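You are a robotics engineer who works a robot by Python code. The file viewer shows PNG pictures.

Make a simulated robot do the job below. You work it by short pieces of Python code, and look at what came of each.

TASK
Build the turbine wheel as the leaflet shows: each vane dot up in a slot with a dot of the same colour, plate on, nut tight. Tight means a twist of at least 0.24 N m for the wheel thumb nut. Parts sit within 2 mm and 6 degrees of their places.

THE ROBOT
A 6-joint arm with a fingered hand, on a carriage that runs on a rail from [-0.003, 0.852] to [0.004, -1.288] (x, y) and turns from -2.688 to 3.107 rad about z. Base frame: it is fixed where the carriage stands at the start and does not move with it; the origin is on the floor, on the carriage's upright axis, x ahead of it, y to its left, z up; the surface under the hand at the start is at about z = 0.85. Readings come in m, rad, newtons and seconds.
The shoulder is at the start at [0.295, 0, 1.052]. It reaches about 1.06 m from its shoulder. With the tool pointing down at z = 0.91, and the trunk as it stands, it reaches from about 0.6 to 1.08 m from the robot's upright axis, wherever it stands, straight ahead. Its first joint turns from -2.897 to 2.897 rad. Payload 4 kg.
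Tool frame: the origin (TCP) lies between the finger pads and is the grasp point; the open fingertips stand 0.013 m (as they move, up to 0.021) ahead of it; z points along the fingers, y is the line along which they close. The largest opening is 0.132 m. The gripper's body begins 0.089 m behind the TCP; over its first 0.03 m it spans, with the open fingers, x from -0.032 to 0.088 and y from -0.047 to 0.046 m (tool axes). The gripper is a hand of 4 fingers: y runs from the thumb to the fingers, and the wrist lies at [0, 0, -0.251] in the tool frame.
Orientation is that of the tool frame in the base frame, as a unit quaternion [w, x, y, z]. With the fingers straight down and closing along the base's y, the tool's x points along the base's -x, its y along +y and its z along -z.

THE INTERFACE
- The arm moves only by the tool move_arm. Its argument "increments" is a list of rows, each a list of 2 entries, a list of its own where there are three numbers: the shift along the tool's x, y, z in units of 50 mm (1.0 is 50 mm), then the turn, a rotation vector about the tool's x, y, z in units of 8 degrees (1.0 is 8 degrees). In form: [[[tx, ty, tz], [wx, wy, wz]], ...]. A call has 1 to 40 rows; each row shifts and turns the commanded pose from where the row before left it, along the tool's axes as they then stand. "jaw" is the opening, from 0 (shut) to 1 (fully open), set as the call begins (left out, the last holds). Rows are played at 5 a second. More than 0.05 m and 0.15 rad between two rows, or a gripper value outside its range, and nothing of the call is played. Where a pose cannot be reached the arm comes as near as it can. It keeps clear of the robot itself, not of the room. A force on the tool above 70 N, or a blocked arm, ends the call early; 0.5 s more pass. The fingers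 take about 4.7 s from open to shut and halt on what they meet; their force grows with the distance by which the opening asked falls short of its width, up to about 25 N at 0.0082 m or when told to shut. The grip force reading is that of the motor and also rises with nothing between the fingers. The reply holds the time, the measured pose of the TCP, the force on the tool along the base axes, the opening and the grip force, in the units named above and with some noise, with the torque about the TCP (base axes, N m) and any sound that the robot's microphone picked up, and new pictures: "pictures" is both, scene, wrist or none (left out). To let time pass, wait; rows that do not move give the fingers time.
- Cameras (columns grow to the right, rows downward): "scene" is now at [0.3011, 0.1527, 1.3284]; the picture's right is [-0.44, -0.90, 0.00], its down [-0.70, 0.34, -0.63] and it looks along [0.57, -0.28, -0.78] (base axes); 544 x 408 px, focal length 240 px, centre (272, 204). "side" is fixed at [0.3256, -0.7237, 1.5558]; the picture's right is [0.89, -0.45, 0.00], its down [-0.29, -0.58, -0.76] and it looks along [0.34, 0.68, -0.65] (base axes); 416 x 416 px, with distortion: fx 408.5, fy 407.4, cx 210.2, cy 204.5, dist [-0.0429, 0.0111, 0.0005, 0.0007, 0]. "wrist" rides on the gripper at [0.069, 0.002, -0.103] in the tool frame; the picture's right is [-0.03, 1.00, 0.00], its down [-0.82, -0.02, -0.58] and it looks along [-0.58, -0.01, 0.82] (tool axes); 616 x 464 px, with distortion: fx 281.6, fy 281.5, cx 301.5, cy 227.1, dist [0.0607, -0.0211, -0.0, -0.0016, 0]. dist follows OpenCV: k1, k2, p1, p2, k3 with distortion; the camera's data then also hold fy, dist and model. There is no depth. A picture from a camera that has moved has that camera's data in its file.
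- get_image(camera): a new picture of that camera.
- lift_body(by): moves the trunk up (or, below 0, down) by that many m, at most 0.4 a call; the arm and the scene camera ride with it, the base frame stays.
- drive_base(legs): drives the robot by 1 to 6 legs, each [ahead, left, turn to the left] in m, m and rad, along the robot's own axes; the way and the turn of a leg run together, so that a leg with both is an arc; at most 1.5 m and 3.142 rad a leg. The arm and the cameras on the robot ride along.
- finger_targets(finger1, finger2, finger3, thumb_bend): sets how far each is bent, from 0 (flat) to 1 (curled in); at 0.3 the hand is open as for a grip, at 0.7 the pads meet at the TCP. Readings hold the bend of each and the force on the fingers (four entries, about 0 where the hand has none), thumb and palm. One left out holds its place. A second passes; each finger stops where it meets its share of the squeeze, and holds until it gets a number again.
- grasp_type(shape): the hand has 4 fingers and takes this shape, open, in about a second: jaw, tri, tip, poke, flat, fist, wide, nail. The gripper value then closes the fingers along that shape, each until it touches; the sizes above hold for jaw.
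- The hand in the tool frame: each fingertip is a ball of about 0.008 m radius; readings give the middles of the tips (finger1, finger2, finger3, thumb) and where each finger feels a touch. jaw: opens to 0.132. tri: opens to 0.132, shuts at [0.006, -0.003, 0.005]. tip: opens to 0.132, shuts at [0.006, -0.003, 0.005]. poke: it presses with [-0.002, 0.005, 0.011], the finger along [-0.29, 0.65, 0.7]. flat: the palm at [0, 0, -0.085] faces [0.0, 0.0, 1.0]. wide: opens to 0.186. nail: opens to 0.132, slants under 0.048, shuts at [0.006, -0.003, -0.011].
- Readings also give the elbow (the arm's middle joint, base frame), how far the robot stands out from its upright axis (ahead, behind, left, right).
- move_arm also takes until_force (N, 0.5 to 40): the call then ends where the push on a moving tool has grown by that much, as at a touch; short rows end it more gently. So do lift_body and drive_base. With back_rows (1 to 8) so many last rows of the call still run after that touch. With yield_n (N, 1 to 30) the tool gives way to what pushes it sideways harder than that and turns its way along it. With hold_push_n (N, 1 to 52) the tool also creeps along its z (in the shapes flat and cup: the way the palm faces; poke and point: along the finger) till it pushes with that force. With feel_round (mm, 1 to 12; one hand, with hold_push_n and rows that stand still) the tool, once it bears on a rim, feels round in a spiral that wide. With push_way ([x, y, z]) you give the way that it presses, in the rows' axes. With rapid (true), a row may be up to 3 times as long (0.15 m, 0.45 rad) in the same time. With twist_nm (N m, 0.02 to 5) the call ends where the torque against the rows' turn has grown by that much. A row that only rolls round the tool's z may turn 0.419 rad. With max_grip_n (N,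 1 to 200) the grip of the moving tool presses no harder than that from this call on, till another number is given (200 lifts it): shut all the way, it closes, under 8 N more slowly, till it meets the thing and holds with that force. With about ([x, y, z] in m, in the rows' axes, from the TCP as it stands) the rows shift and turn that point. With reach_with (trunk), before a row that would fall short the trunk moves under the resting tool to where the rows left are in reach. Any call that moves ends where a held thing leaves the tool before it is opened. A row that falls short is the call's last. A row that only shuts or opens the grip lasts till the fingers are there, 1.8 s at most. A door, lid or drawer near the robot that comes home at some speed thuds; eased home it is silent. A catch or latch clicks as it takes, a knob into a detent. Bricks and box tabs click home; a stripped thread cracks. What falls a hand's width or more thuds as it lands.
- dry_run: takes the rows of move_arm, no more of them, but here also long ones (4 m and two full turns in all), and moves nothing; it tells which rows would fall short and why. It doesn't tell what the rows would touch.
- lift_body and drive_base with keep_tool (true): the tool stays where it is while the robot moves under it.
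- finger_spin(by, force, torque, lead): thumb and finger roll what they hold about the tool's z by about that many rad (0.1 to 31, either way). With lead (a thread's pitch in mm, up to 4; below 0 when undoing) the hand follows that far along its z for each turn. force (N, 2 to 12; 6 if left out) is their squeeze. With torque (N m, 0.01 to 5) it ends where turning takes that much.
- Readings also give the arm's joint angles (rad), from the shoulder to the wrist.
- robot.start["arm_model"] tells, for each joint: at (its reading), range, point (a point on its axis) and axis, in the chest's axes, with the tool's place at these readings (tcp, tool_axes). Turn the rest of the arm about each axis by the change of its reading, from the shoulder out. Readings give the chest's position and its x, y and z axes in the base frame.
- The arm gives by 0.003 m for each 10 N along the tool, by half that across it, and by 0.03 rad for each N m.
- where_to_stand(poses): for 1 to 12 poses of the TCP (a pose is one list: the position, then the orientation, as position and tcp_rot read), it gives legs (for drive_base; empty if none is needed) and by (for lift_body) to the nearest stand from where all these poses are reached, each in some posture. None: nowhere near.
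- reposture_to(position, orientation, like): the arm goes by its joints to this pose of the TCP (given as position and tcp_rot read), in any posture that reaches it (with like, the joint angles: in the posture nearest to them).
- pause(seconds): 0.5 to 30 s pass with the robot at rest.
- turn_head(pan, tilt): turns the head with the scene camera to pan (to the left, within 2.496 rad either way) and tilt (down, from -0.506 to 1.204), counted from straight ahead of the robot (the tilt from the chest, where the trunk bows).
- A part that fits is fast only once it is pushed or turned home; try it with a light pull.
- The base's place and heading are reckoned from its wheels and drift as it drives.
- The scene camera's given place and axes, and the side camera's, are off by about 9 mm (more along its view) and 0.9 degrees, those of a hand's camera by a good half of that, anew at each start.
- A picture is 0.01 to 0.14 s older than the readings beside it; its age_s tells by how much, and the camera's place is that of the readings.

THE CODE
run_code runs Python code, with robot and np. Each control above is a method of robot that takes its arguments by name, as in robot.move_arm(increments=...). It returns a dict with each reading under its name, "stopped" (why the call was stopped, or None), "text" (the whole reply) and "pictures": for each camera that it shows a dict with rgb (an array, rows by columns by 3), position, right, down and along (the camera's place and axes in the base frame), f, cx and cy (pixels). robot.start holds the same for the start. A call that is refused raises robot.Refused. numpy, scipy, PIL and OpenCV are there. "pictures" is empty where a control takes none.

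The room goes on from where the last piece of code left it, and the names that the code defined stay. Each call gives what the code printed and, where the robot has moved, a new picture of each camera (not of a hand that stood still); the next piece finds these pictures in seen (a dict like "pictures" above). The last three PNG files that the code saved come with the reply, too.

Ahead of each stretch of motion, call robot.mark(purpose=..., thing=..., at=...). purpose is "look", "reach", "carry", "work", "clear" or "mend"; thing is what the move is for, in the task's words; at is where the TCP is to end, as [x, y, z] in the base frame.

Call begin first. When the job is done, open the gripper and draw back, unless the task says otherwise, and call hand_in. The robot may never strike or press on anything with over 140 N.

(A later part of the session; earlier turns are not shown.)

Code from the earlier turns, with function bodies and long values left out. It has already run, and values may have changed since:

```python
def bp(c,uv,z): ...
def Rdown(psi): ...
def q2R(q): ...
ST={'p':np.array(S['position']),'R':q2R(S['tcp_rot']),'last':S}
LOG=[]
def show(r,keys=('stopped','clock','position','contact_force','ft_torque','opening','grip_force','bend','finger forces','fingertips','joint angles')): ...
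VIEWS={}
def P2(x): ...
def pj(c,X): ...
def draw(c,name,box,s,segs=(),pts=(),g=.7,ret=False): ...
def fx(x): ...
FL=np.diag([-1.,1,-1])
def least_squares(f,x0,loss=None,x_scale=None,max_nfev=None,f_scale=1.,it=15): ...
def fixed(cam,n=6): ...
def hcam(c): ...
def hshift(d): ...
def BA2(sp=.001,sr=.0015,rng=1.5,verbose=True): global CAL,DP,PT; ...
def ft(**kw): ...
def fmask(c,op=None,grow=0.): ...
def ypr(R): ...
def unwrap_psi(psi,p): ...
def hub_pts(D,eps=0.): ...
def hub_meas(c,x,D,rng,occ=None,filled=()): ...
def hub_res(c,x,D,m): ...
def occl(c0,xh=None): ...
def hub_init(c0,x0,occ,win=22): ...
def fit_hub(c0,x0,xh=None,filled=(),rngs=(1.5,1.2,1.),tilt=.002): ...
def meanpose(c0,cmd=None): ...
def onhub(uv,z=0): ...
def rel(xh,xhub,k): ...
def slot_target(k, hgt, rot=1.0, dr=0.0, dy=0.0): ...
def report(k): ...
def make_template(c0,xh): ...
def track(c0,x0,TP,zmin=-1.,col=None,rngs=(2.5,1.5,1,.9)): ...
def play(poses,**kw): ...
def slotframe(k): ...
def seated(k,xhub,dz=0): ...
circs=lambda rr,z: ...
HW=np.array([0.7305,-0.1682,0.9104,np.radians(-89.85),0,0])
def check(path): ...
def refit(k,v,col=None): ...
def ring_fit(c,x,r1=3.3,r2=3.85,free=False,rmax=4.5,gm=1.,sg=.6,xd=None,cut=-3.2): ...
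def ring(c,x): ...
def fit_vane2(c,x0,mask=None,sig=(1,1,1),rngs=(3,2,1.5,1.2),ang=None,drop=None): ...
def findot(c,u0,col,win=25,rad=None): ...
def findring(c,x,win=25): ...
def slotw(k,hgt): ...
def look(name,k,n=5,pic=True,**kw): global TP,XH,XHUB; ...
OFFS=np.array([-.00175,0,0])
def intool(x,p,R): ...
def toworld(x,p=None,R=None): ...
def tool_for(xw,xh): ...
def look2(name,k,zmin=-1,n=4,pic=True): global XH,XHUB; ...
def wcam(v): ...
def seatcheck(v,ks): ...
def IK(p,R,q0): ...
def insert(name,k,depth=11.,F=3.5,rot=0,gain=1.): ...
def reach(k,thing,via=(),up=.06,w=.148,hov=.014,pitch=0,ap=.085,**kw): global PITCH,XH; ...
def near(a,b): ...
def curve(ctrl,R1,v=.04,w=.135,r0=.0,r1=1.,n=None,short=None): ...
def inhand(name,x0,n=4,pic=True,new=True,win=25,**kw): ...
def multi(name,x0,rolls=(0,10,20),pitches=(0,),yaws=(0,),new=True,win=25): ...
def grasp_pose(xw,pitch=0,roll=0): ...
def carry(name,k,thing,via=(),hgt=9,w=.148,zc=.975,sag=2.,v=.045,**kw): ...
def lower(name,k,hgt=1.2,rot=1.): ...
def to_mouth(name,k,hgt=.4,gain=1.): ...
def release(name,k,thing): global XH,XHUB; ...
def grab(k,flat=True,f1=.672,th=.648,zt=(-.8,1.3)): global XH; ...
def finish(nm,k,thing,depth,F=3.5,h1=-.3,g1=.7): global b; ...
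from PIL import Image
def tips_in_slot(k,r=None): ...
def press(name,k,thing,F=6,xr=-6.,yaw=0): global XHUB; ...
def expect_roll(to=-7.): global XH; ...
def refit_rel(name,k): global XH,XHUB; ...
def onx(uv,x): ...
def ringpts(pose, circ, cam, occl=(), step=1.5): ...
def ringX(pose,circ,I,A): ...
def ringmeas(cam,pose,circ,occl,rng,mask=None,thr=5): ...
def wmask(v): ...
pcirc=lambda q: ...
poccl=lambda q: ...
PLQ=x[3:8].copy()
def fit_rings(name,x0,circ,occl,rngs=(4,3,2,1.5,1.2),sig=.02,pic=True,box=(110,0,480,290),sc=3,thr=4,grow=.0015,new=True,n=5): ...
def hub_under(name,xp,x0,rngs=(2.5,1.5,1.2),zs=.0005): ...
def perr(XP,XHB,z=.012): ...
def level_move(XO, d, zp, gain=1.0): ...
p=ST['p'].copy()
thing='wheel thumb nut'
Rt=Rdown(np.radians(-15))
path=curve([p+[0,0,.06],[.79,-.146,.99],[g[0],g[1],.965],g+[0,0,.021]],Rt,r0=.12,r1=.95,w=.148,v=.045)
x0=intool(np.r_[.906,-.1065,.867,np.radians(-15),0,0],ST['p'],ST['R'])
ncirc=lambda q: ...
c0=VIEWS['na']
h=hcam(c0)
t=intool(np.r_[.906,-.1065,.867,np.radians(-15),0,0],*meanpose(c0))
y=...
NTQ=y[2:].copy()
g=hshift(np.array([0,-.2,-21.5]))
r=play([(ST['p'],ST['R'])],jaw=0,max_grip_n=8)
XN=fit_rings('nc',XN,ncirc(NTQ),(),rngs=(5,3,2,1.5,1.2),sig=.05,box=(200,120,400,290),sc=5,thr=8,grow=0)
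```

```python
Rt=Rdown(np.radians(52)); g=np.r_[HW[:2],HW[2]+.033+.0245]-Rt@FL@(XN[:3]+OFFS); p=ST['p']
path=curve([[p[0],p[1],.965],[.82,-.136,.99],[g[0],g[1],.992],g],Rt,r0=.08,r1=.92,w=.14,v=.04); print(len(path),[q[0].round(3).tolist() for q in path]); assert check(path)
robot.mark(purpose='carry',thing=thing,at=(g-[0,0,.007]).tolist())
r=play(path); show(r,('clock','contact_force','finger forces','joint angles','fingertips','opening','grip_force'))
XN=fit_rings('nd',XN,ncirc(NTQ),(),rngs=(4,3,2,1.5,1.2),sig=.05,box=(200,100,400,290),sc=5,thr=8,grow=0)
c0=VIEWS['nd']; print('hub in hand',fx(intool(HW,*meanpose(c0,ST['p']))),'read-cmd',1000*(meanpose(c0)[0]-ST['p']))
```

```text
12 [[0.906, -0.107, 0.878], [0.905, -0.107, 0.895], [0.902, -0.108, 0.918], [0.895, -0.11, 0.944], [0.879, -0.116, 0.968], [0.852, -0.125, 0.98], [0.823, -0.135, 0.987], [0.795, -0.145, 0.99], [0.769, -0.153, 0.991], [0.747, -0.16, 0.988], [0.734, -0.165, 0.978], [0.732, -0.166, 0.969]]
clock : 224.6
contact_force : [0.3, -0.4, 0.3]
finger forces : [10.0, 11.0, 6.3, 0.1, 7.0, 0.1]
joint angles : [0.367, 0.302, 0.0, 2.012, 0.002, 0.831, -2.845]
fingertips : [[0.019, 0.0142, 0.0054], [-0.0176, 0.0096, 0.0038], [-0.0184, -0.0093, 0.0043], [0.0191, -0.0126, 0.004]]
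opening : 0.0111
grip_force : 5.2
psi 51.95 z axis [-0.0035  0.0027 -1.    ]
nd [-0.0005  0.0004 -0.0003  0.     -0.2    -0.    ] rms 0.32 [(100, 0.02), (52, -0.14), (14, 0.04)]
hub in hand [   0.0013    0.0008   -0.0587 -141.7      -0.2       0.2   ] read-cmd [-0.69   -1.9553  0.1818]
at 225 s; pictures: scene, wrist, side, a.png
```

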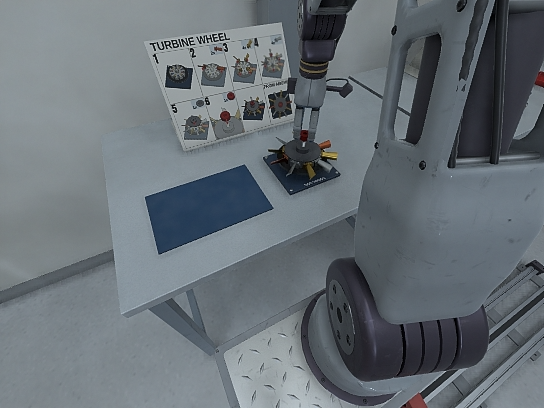

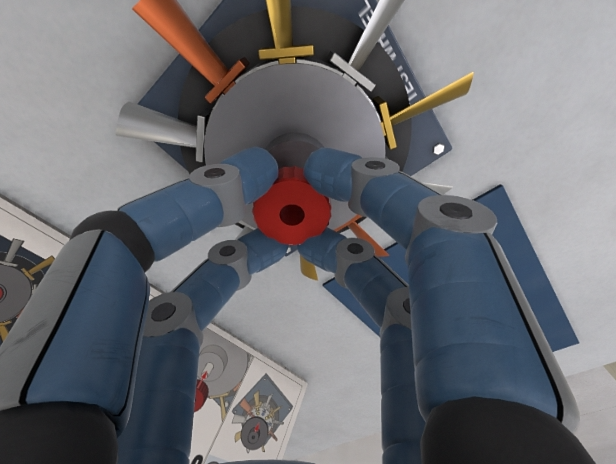

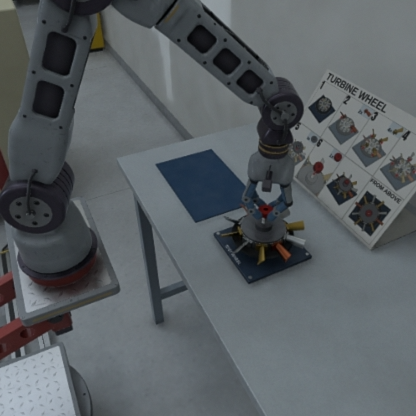

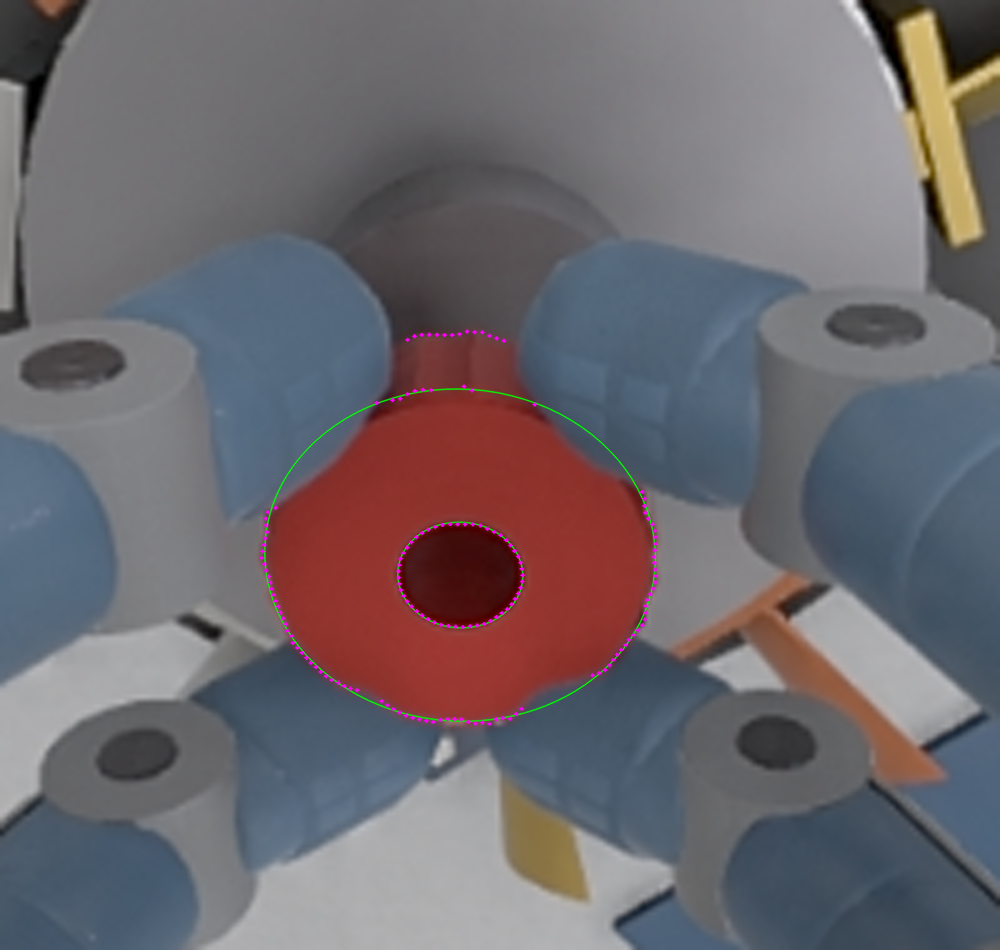

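```python
x0=intool(HW,*meanpose(VIEWS['pf'])); print(fx(x0)); hub_under('pf',VIEWS['pf']['xo'],x0,rngs=(4,3,1.5,1.2))
h=hcam(VIEWS['pf']); print('stud tip in hand (pf), at real height',bp(h,np.array([110+528.5/3-.33,723/3-.33]),.0137))
x0=intool(HW,*meanpose(VIEWS['nd'],ST['p']))
XP=fit_rings('nd',np.r_[x0[:3],0,-x0[4]*0,0],pcirc(PLQ)[:4],poccl(PLQ),rngs=(4,2,1.5,1.2),sig=.0005,new=False,thr=6,box=(180,40,420,200),sc=5)
XHB=hub_under('nd',x0*[1,1,1,0,0,0]+[.002,0,0,0,0,0],x0,rngs=(4,3,1.5,1.2))
c=fixed('side',12); u=pj(c,np.r_[HW[:2],.945])[0]; i1=draw(c,'',(u[0]-22,u[1]-22,u[0]+22,u[1]+22),16,ret=True)
c=fixed('scene',12); u=pj(c,np.r_[HW[:2],.945])[0]; i2=draw(c,'',(u[0]-22,u[1]-22,u[0]+22,u[1]+22),16,ret=True); Image.fromarray(np.hstack([i1,i2])).save('c.png')
```

```text
[ 0.003  -0.0004 -0.0206  0.3     0.5     1.1   ]
hub [ 0.0026 -0.001  -0.0207  0.4     0.5     1.1   ] 51
stud tip in hand (pf), at real height [ 0.0022 -0.0016  0.0137]
nd [-0.0001  0.0011 -0.057   0.     -0.     -0.    ] rms 0.41 [(133, -0.01), (7, 0.29)]
hub [   0.0008    0.0009   -0.0584 -141.7      -0.2       0.2   ] 136
at 225 s; pictures: a.png, b.png, c.png
```

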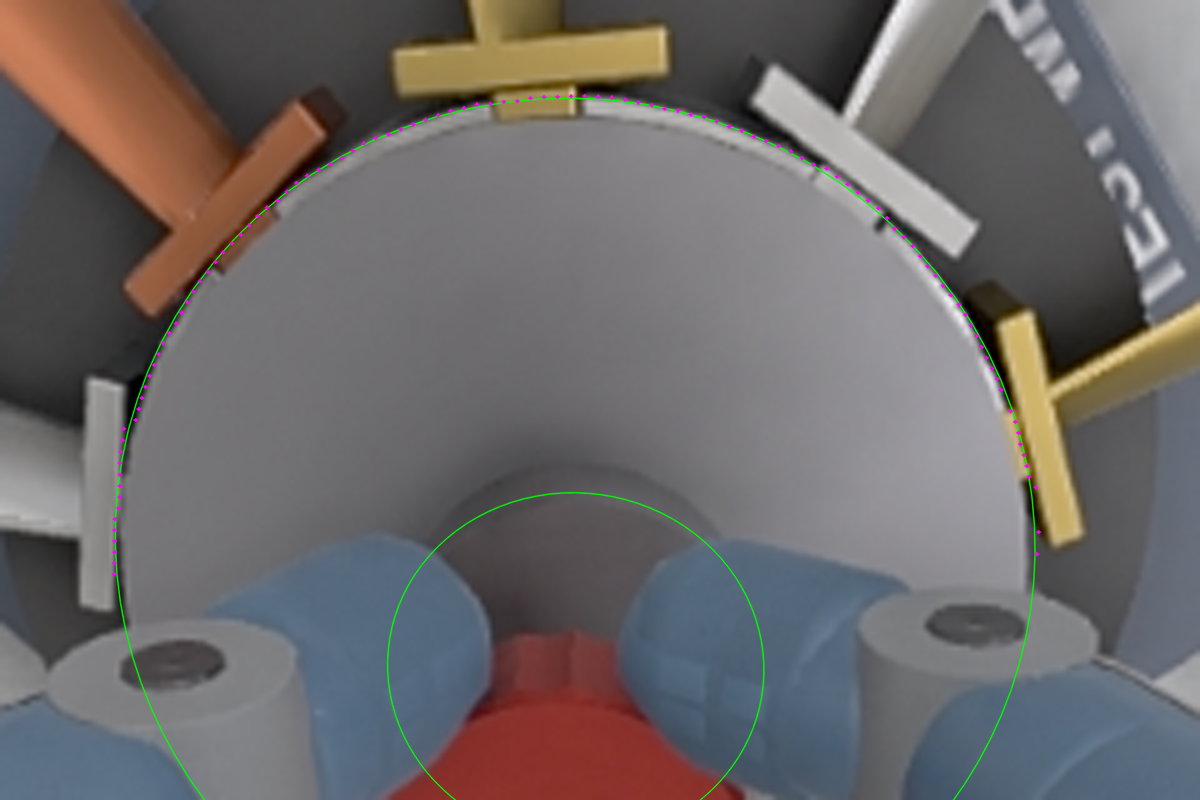

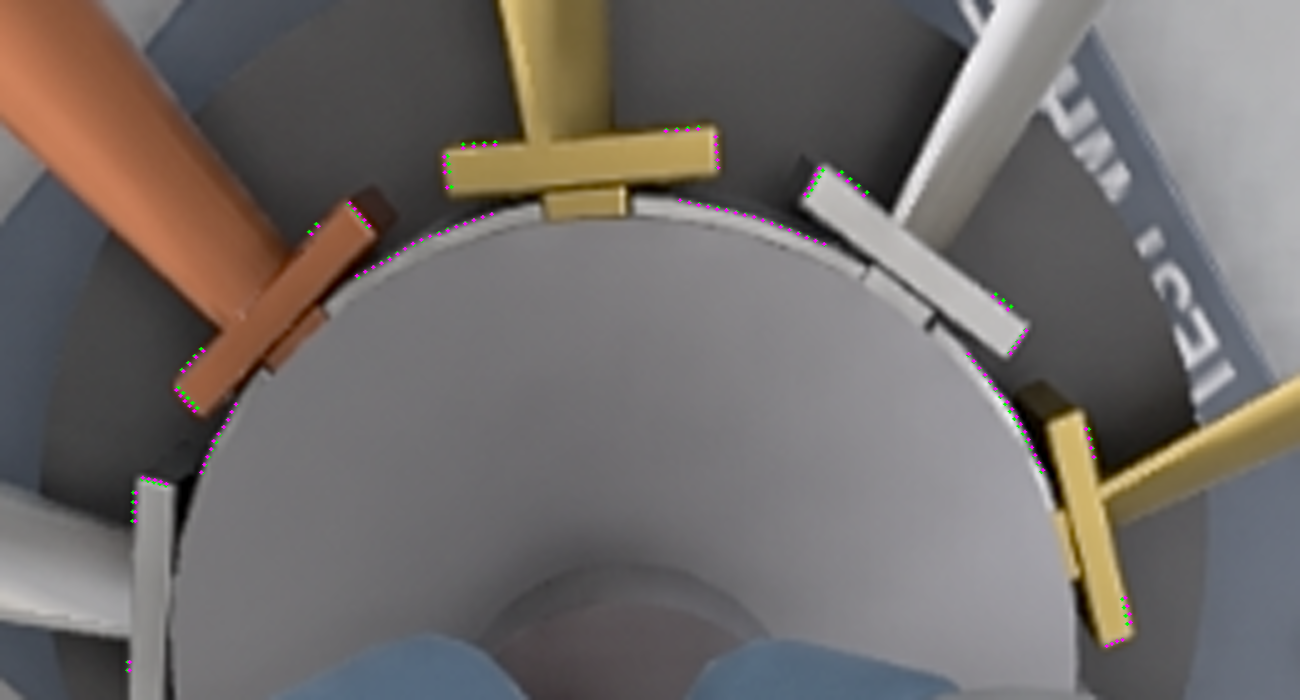

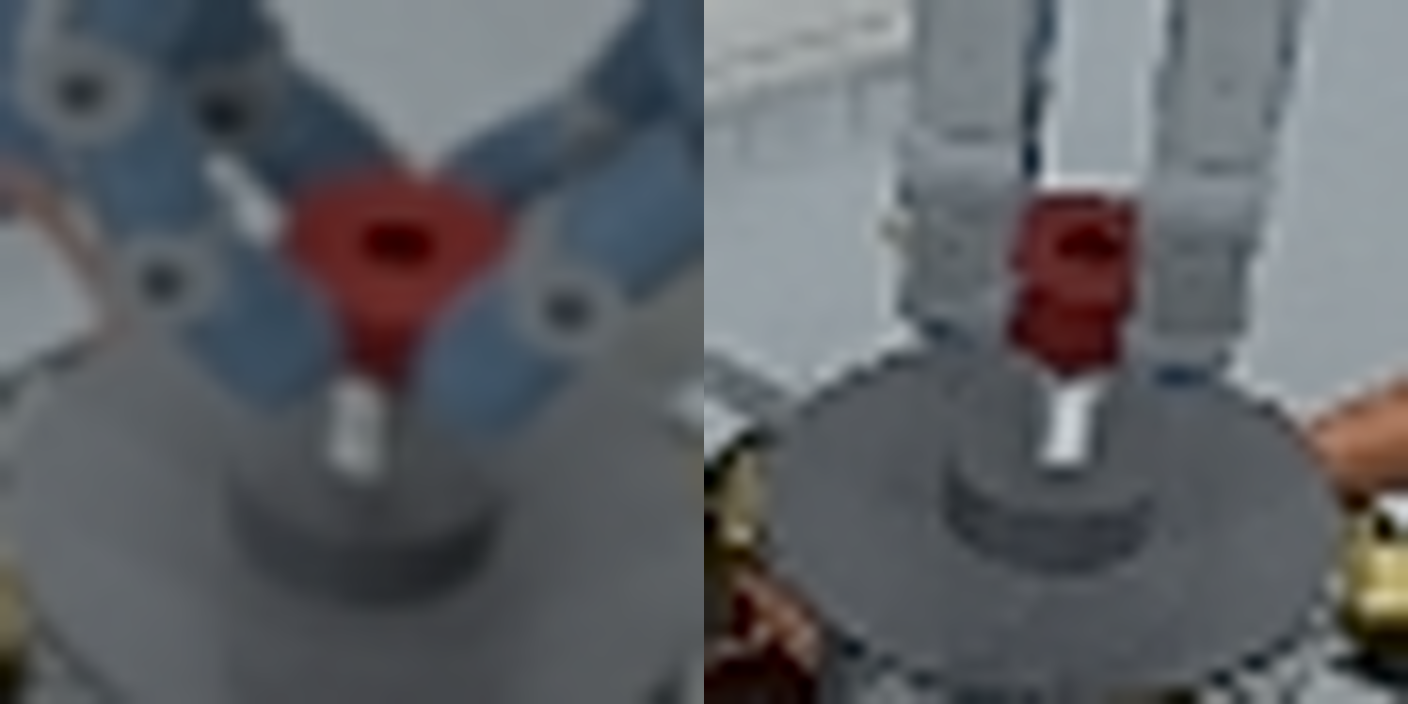

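```python
g=hshift(np.array([1.1,.4,0])); Rt=ST['R']; z0=meanpose(VIEWS['nd'])[0][2]
r=play([(g-[0,0,z/1000],Rt) for z in (2.5,4.5,6,7.5,9,10.5,12,13.5)],until_force=3); show(r,('clock','contact_force','ft_torque','finger forces','position','fingertips')); print(r['text'].split('\n')[-3:])
def nutlook(name,pic=True,hub=True):
    global XN,XHB
    XN=fit_rings(name,XN,ncirc(NTQ),(),rngs=(4,3,2,1.5,1.2),sig=.05,box=(200,100,400,290),sc=4,thr=8,grow=0,pic=pic)
    c0=VIEWS[name]; x0=intool(HW,*meanpose(c0)); print('tcp',meanpose(c0)[0].round(4),'cmd',ST['p'].round(4))
    if hub:
        XHB=hub_under(name,x0*[1,1,1,0,0,0]+[.002,0,0,0,0,0],x0,rngs=(4,3,1.5,1.2),zs=.001); c0['xhb']=XHB
        p,R=P2(XHB); a,A=P2(XN); d=a-p; hz=d@R[:,2]; print('nut top over hub %.2f'%(1000*hz),'lateral (hand axes)',(1000*(d-hz*R[:,2]))[:2].round(2),'tilt',np.degrees(A[:,2]-R[:,2])[:2].round(1))
nutlook('ne')
```

```text
>> stopped in row 8: the force on the tool changed by as much as was asked; the commanded pose now lies on the row's line, as far along as the tool got
clock : 226.9
contact_force : [-2.6, -1.9, -1.9]
ft_torque : [-0.04, -0.04, 0.0]
finger forces : [11.4, 10.4, 6.7, 0.1, 7.6, 0.0]
position : [0.732, -0.1664, 0.9562]
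fingertips : [[0.019, 0.0142, 0.0054], [-0.0176, 0.0096, 0.0038], [-0.0184, -0.0093, 0.0043], [0.0204, -0.0122, 0.0053]]
psi 51.85 z axis [-0.0045  0.0001 -1.    ]
['chest axes: [[1.0, 0.0, 0.0], [0.0, 1.0, 0.0001], [0.0, -0.0001, 1.0]]', 'head pan, tilt: [-0.457, 0.887]', "stopped in row 8: the force on the tool changed by as much as was asked; the commanded pose now lies on the row's line, as far along as the tool got"]
ne [-0.0005  0.0004 -0.0006  0.      0.     -0.3   ] rms 0.36 [(105, 0.02), (52, -0.08), (13, 0.15)]
tcp [ 0.731  -0.1656  0.9561] cmd [ 0.7324 -0.1645  0.9562]
hub [   0.0004    0.0002   -0.045  -141.7      -0.1       0.2   ] 119
nut top over hub 44.49 lateral (hand axes) [-0.81  0.07] tilt [0.1 0.1]
at 227 s; pictures: scene, wrist, side, a.png, b.png
```

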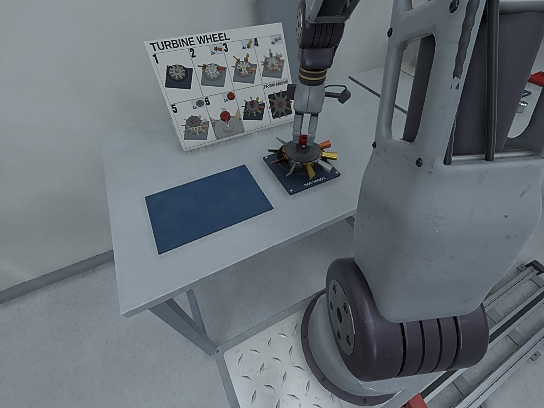

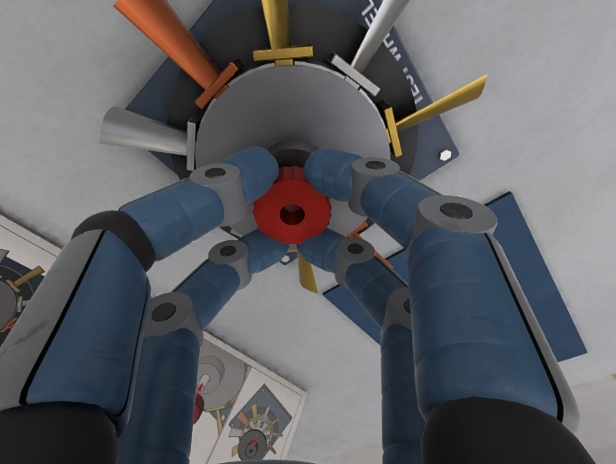

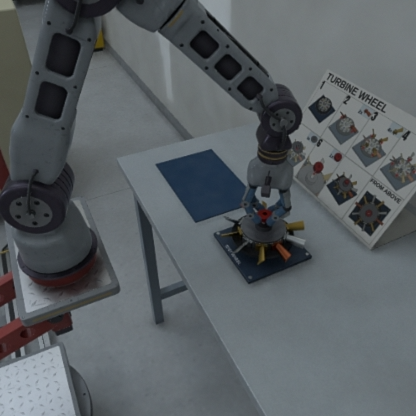

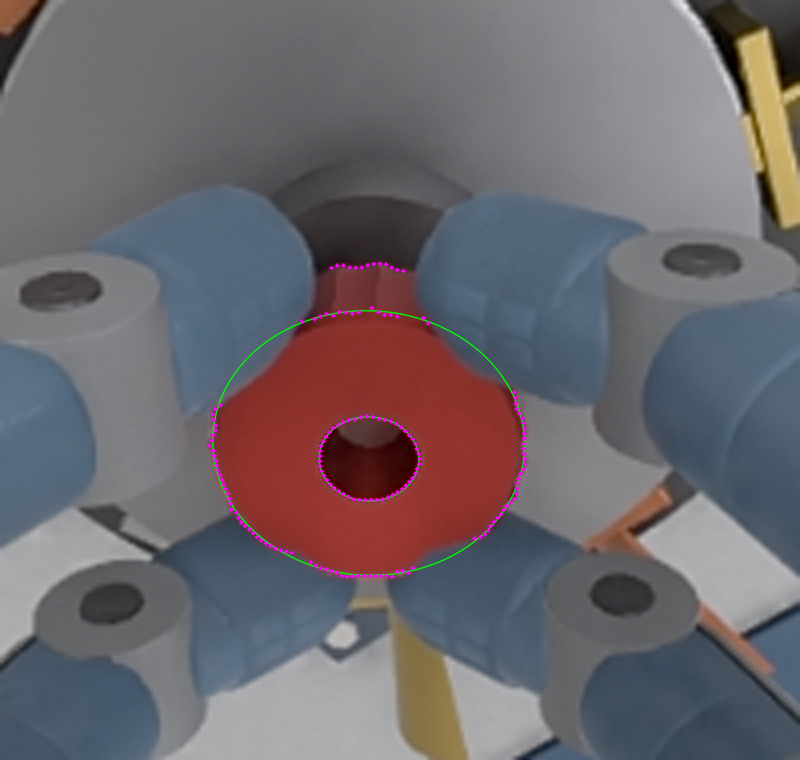

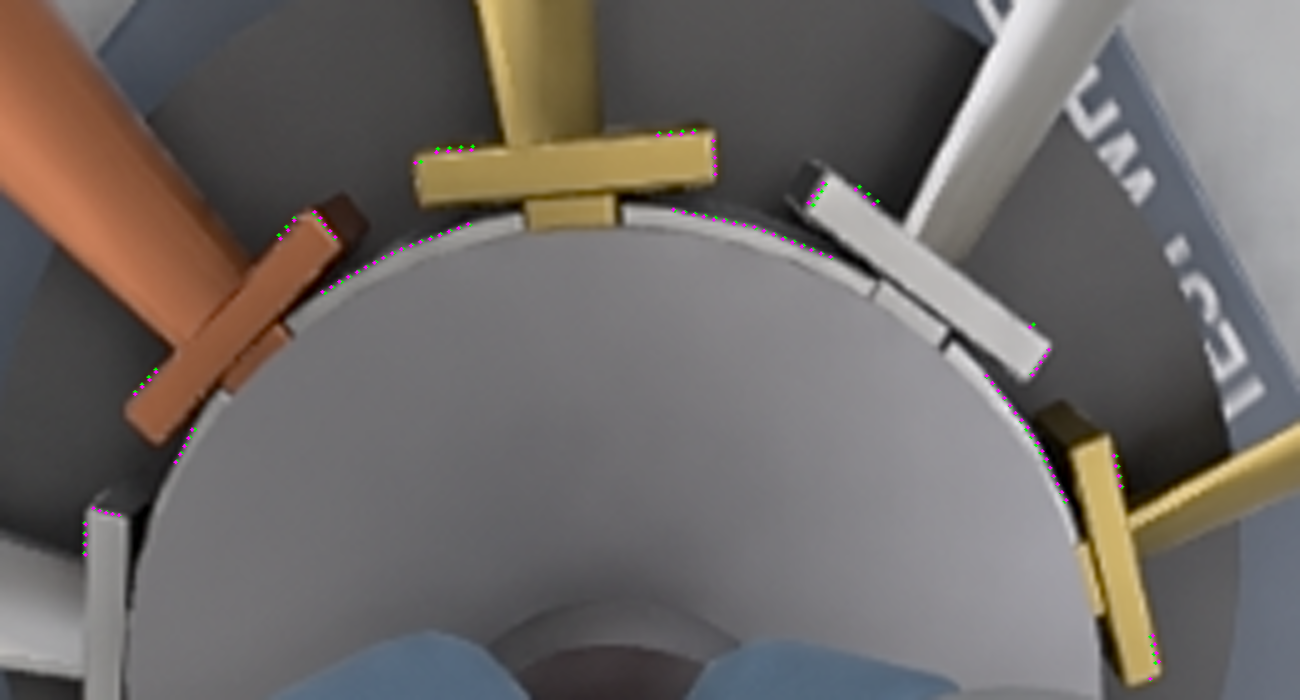

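```python
print(ST['last']["joints allow a turn about the tool's z of"])
robot.mark(purpose='work',thing=thing,at=[HW[0],HW[1],.948])
def raw(rows,**kw):
    r=robot.move_arm(increments=rows,**kw); ST['last']=r; ST['p']=np.array(r['position']); ST['R']=q2R(r['tcp_rot']); LOG.append((ST['p'].copy(),ST['R'].copy(),{k:v for k,v in r.items() if k!='pictures'}))
    t=r['text'].split('\n'); i=[j for j,s in enumerate(t) if s.startswith('head pan')][0]
    print({k:r[k] for k in('clock','position','contact_force','ft_torque','finger forces','opening','grip_force')},'q6',r['joint angles'][6],t[i+1:],[s for s in t if 'sound' in s or 'heard' in s]); return r
U=np.radians(8)
roll=lambda a:[[0,0,0],[0,0,a/U]]
rows=[[[.0005/.05,0,0],[0,0,.13/U]],roll(.3)]+[roll(.41)]*12+[roll(.3)]
r=raw(rows,about=[.0018,.0004,0],hold_push_n=2.5,twist_nm=.15); print(r['fingertips'])
nutlook('nf')
```

```text
[5.76, -0.175]
{'clock': 231.2, 'position': [0.731, -0.1652, 0.9529], 'contact_force': [0.2, 0.0, 1.4], 'ft_torque': [0.0, 0.01, 0.02], 'finger forces': [13.8, 12.0, 10.3, 0.0, 8.5, 0.0], 'opening': 0.0123, 'grip_force': 7.8} q6 2.81 [] []
[[0.0175, 0.0131, 0.004], [-0.0176, 0.0096, 0.0038], [-0.0177, -0.0096, 0.0041], [0.0195, -0.0116, 0.0035]]
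nf [-0.0005  0.0006  0.0003  0.     -0.5    -0.5   ] rms 0.35 [(105, 0.03), (52, -0.09), (10, 0.04)]
tcp [ 0.7304 -0.1652  0.9531] cmd [ 0.731  -0.1652  0.9529]
hub [   0.0004    0.0003   -0.0427 -178.       -0.1      -0.1   ] 115
nut top over hub 42.92 lateral (hand axes) [-0.99  0.35] tilt [-0.6  0.6]
at 231 s; pictures: scene, wrist, side, a.png, b.png
```

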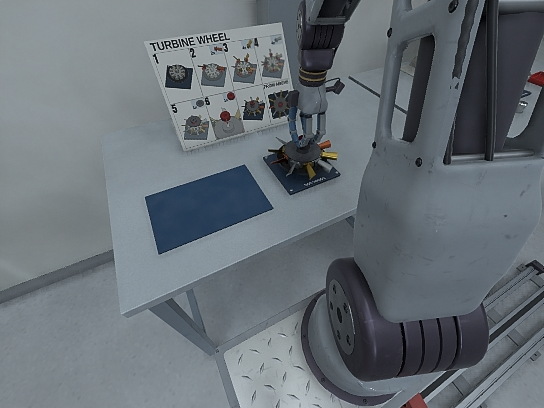

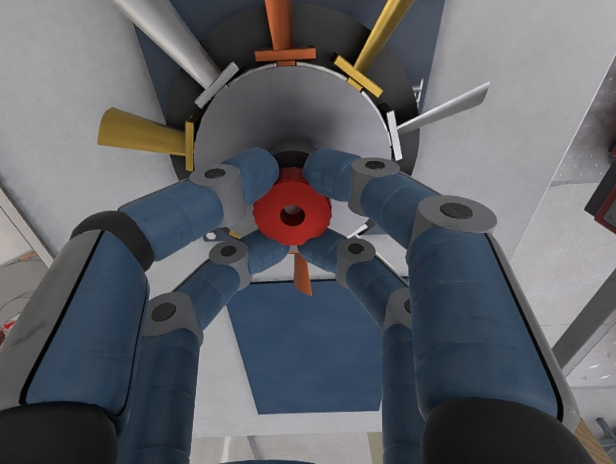

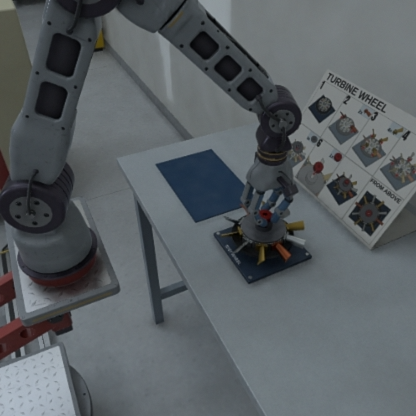

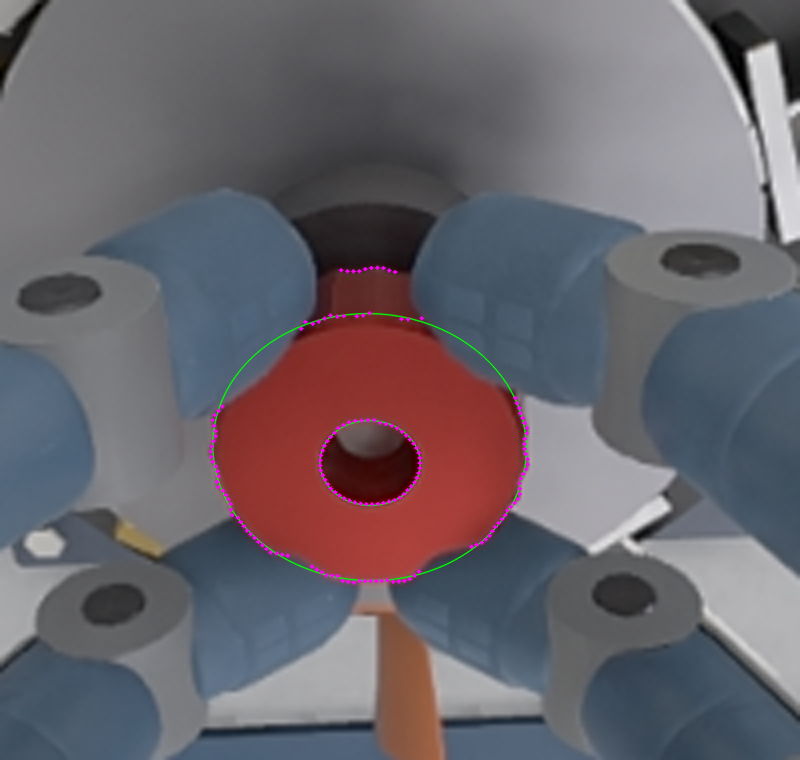

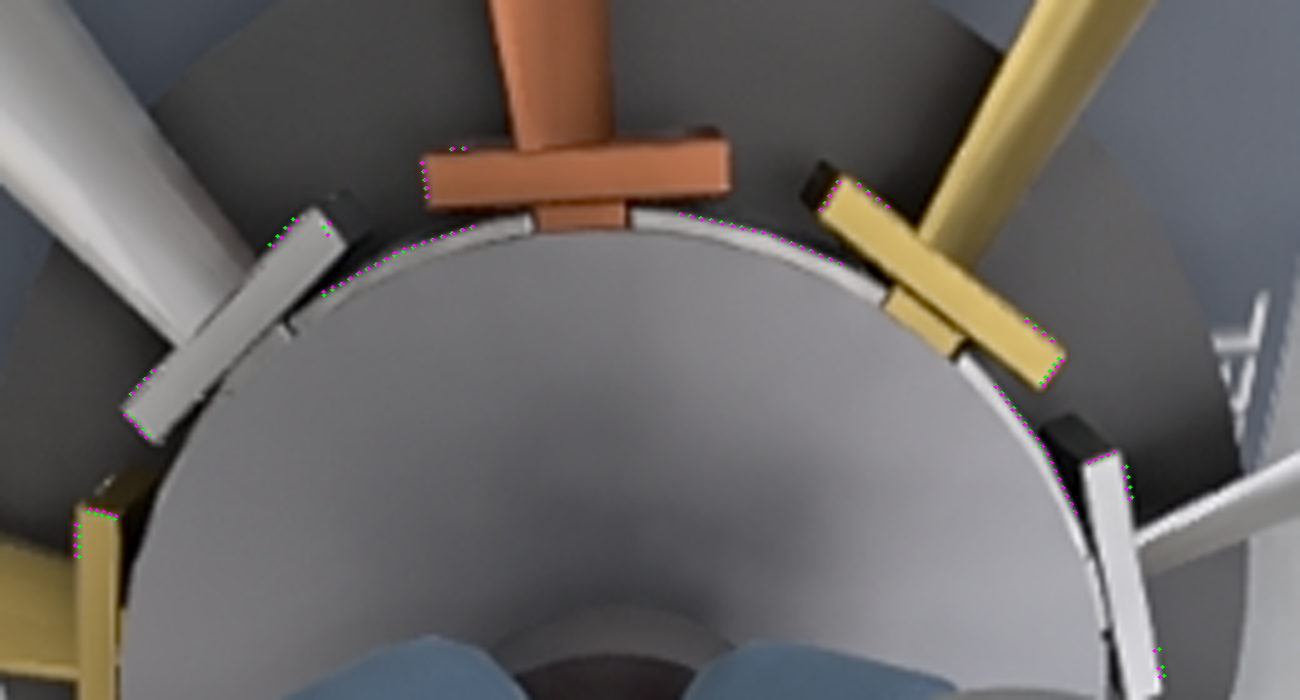

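```python
def windback(q_to=-2.87,dxy=(0,0),dz=0.):
    a=ST['last']['joint angles'][6]-q_to; n=int(np.ceil((a-.13)/.415)); sh=np.array([-dxy[0],dxy[1],-dz])/50
    return raw([roll(0),[sh.tolist(),[0,0,-.13/U]]]+[roll(-(a-.13)/n)]*n,jaw=.21)
def stroke(a=5.72,tw=.12,grip=8,push=2.):
    n=int(np.ceil(a/.415)); return raw([roll(0)]+[roll(a/n)]*n,jaw=0,max_grip_n=grip,hold_push_n=push,twist_nm=tw)
r=windback(dxy=(-1.4,.4),dz=.6); nutlook('ng')
```

```text
{'clock': 235.5, 'position': [0.7309, -0.1661, 0.9542], 'contact_force': [-0.2, -0.4, -0.2], 'ft_torque': [-0.01, -0.01, 0.0], 'finger forces': [0.1, 0.0, 0.0, 0.1, 0.0, 0.0], 'opening': 0.0274, 'grip_force': 0.0} q6 -2.878 [] []
ng [ 0.0006  0.0004  0.0004  0.     -0.2    -0.2   ] rms 0.35 [(154, -0.02), (52, -0.08), (55, 0.13)]
tcp [ 0.7307 -0.1665  0.9538] cmd [ 0.7309 -0.1661  0.9542]
hub [   0.0016    0.0002   -0.0426 -143.6       0.       -0.    ] 116
nut top over hub 43.01 lateral (hand axes) [-0.95  0.21] tilt [-0.2  0.2]
at 236 s; pictures: scene, wrist, side, a.png, b.png
```

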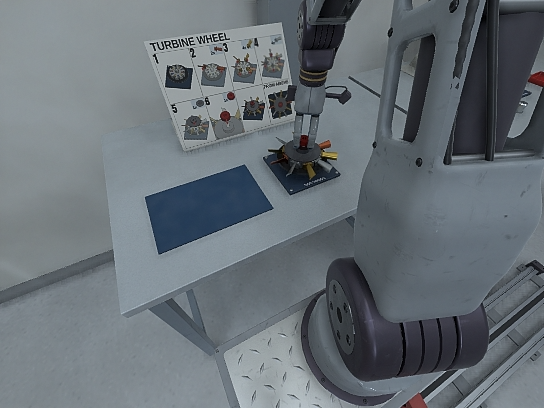

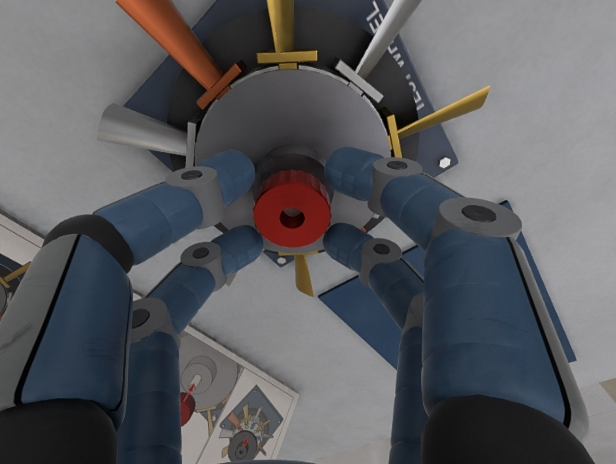

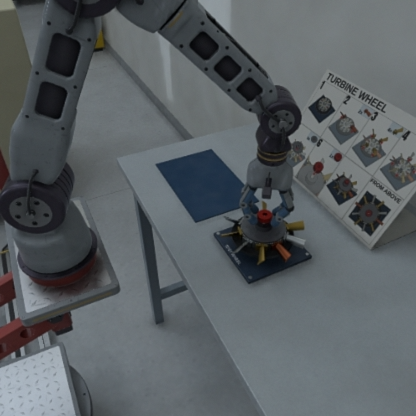

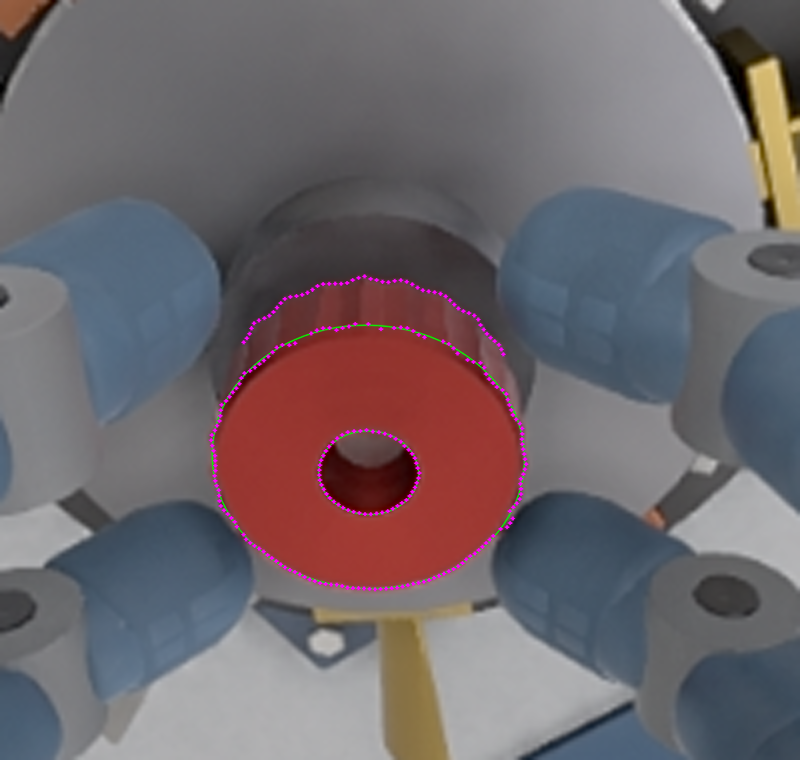

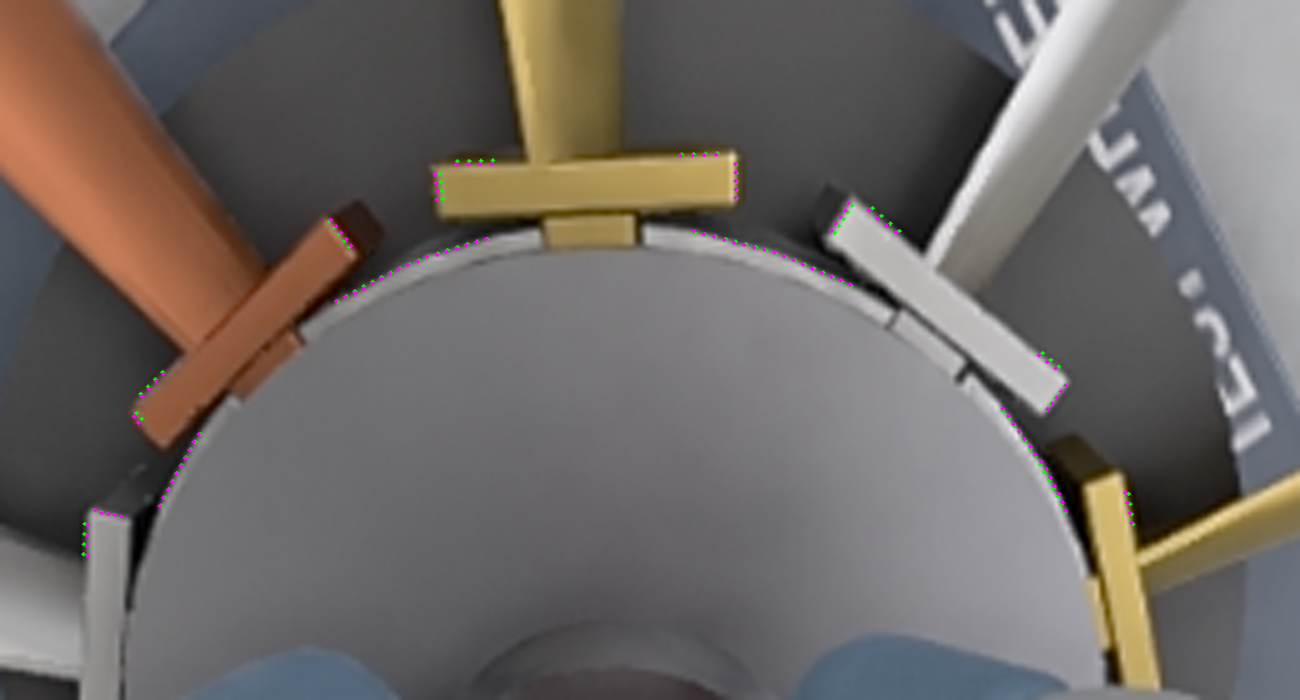

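```python
r=stroke(); print(r['fingertips']); nutlook('nh')
```

```text
{'clock': 242.1, 'position': [0.7318, -0.1653, 0.95], 'contact_force': [0.4, 1.0, 2.2], 'ft_torque': [0.03, -0.03, 0.05], 'finger forces': [9.7, 6.7, 11.1, 0.1, 6.9, 0.0], 'opening': 0.0089, 'grip_force': 7.3} q6 2.845 [] []
[[0.018, 0.0132, 0.0051], [-0.0179, 0.0113, 0.0049], [-0.0175, -0.0097, 0.006], [0.0181, -0.0124, 0.0048]]
nh [ 0.0003  0.0007  0.002   0.     -0.8    -0.1   ] rms 0.35 [(138, -0.01), (52, -0.1), (12, 0.29)]
tcp [ 0.7305 -0.1655  0.9501] cmd [ 0.7318 -0.1653  0.95  ]
hub [   0.001     0.0007   -0.0395 -175.5      -0.3      -0.2   ] 118
nut top over hub 41.48 lateral (hand axes) [-0.93  0.13] tilt [-1.1  0.2]
at 242 s; pictures: scene, wrist, side, a.png, b.png
```

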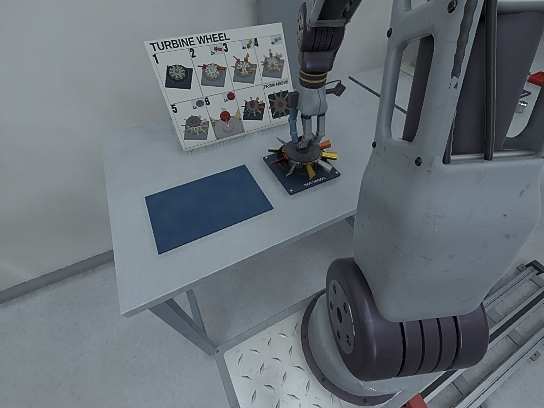

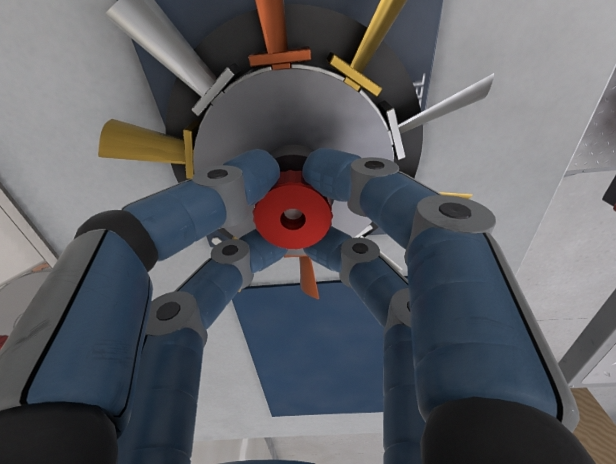

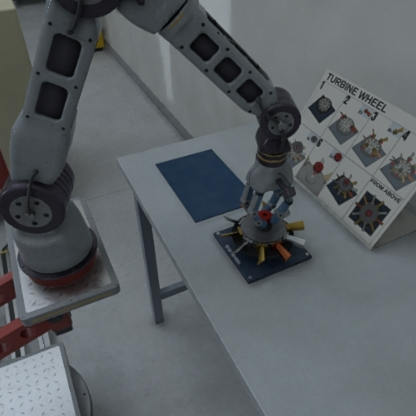

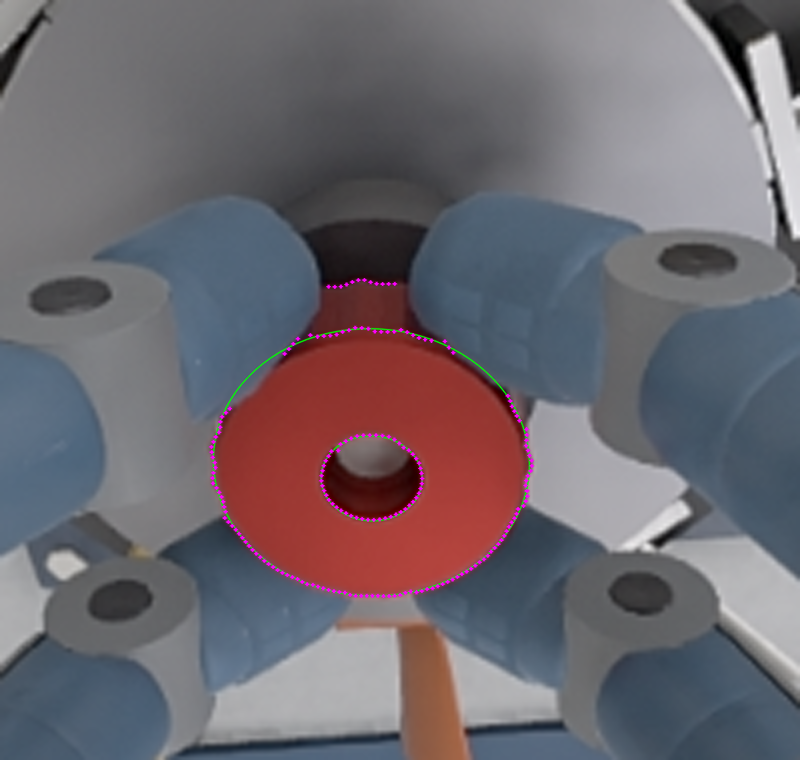

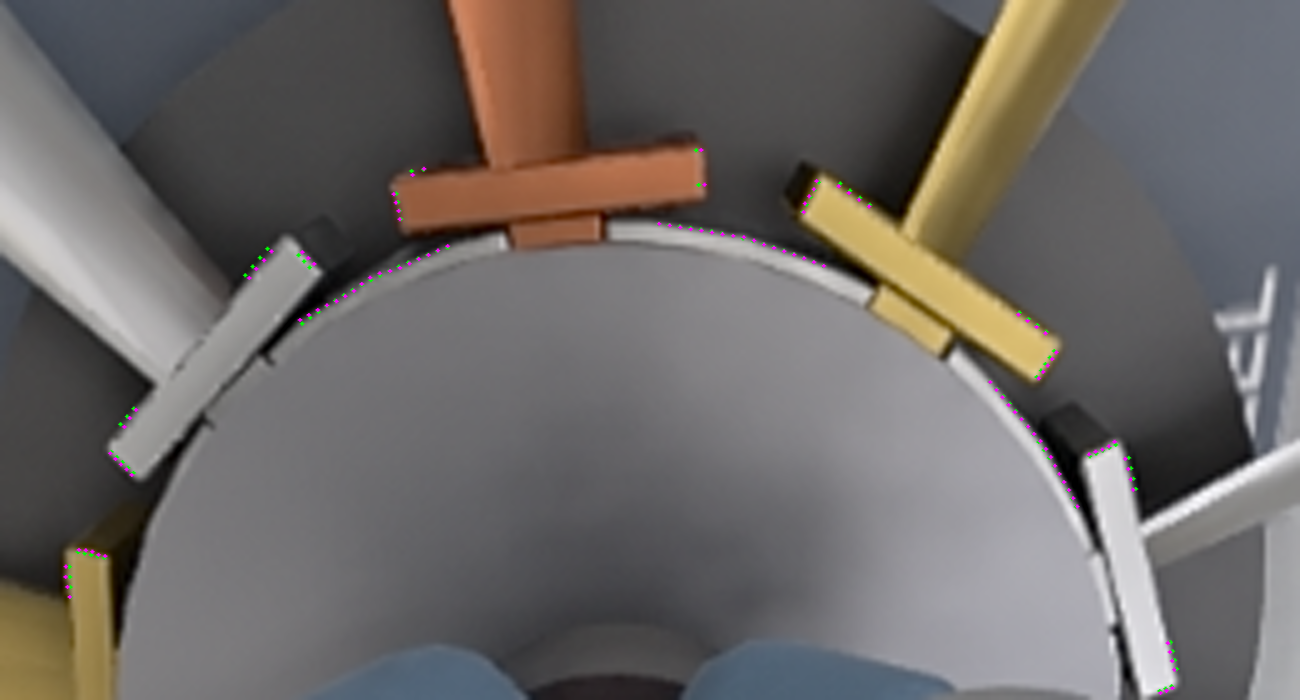

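```python
def cycle(name,**kw):
    r=windback(dxy=(np.clip(700*(XN[0]-.0004),-1,1),np.clip(700*(XN[1]-.0003),-1,1)),dz=float(np.clip(1000*(XN[2]-.0003),-2.5,2.5)))
    assert not r['stopped'] and max(r['finger forces'])<2
    r=stroke(**kw); nutlook(name); return r
for nm in ('ni','nj'):
    r=cycle(nm,push=1.)
    if r['stopped']: break
```

```text
{'clock': 247.1, 'position': [0.7306, -0.1661, 0.9516], 'contact_force': [0.0, -0.5, 0.4], 'ft_torque': [-0.02, -0.02, -0.01], 'finger forces': [0.0, 0.1, 0.0, 0.1, 0.0, 0.1], 'opening': 0.0303, 'grip_force': 0.1} q6 -2.878 [] []
{'clock': 252.8, 'position': [0.7309, -0.1663, 0.9497], 'contact_force': [-0.6, 0.4, 2.6], 'ft_torque': [0.01, 0.02, 0.02], 'finger forces': [6.8, 5.6, 7.7, 0.0, 6.2, 0.0], 'opening': 0.0122, 'grip_force': 6.9} q6 2.857 [] []
ni [ 0.0006  0.0001  0.0017  0.     -1.3    -0.1   ] rms 0.32 [(133, -0.03), (52, -0.03), (11, 0.32)]
tcp [ 0.7302 -0.1663  0.9492] cmd [ 0.7309 -0.1663  0.9497]
hub [   0.0017   -0.0001   -0.0383 -175.3       0.1      -0.1   ] 117
nut top over hub 40.05 lateral (hand axes) [-0.96  0.27] tilt [-1.2  0.2]
{'clock': 257.3, 'position': [0.7305, -0.1652, 0.9509], 'contact_force': [0.9, 0.4, -0.2], 'ft_torque': [-0.03, -0.01, -0.02], 'finger forces': [0.0, 0.0, 0.0, 0.0, 0.1, 0.0], 'opening': 0.0272, 'grip_force': 0.0} q6 -2.88 [] []
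{'clock': 263.5, 'position': [0.7306, -0.1659, 0.9484], 'contact_force': [-1.4, -1.3, 1.0], 'ft_torque': [-0.03, 0.05, 0.01], 'finger forces': [8.2, 8.0, 7.6, 0.1, 8.5, 0.0], 'opening': 0.0094, 'grip_force': 5.7} q6 2.848 [] []
nj [ 0.0007 -0.0002  0.0016  0.     -1.4    -0.1   ] rms 0.32 [(129, 0.01), (52, -0.09), (9, 0.36)]
tcp [ 0.7299 -0.1664  0.9482] cmd [ 0.7306 -0.1659  0.9484]
hub [   0.0017   -0.0004   -0.0371 -175.8       0.1       0.1   ] 119
nut top over hub 38.68 lateral (hand axes) [-0.88  0.14] tilt [-1.4 -0.1]
at 263 s; pictures: scene, wrist, side, a.png, b.png
```

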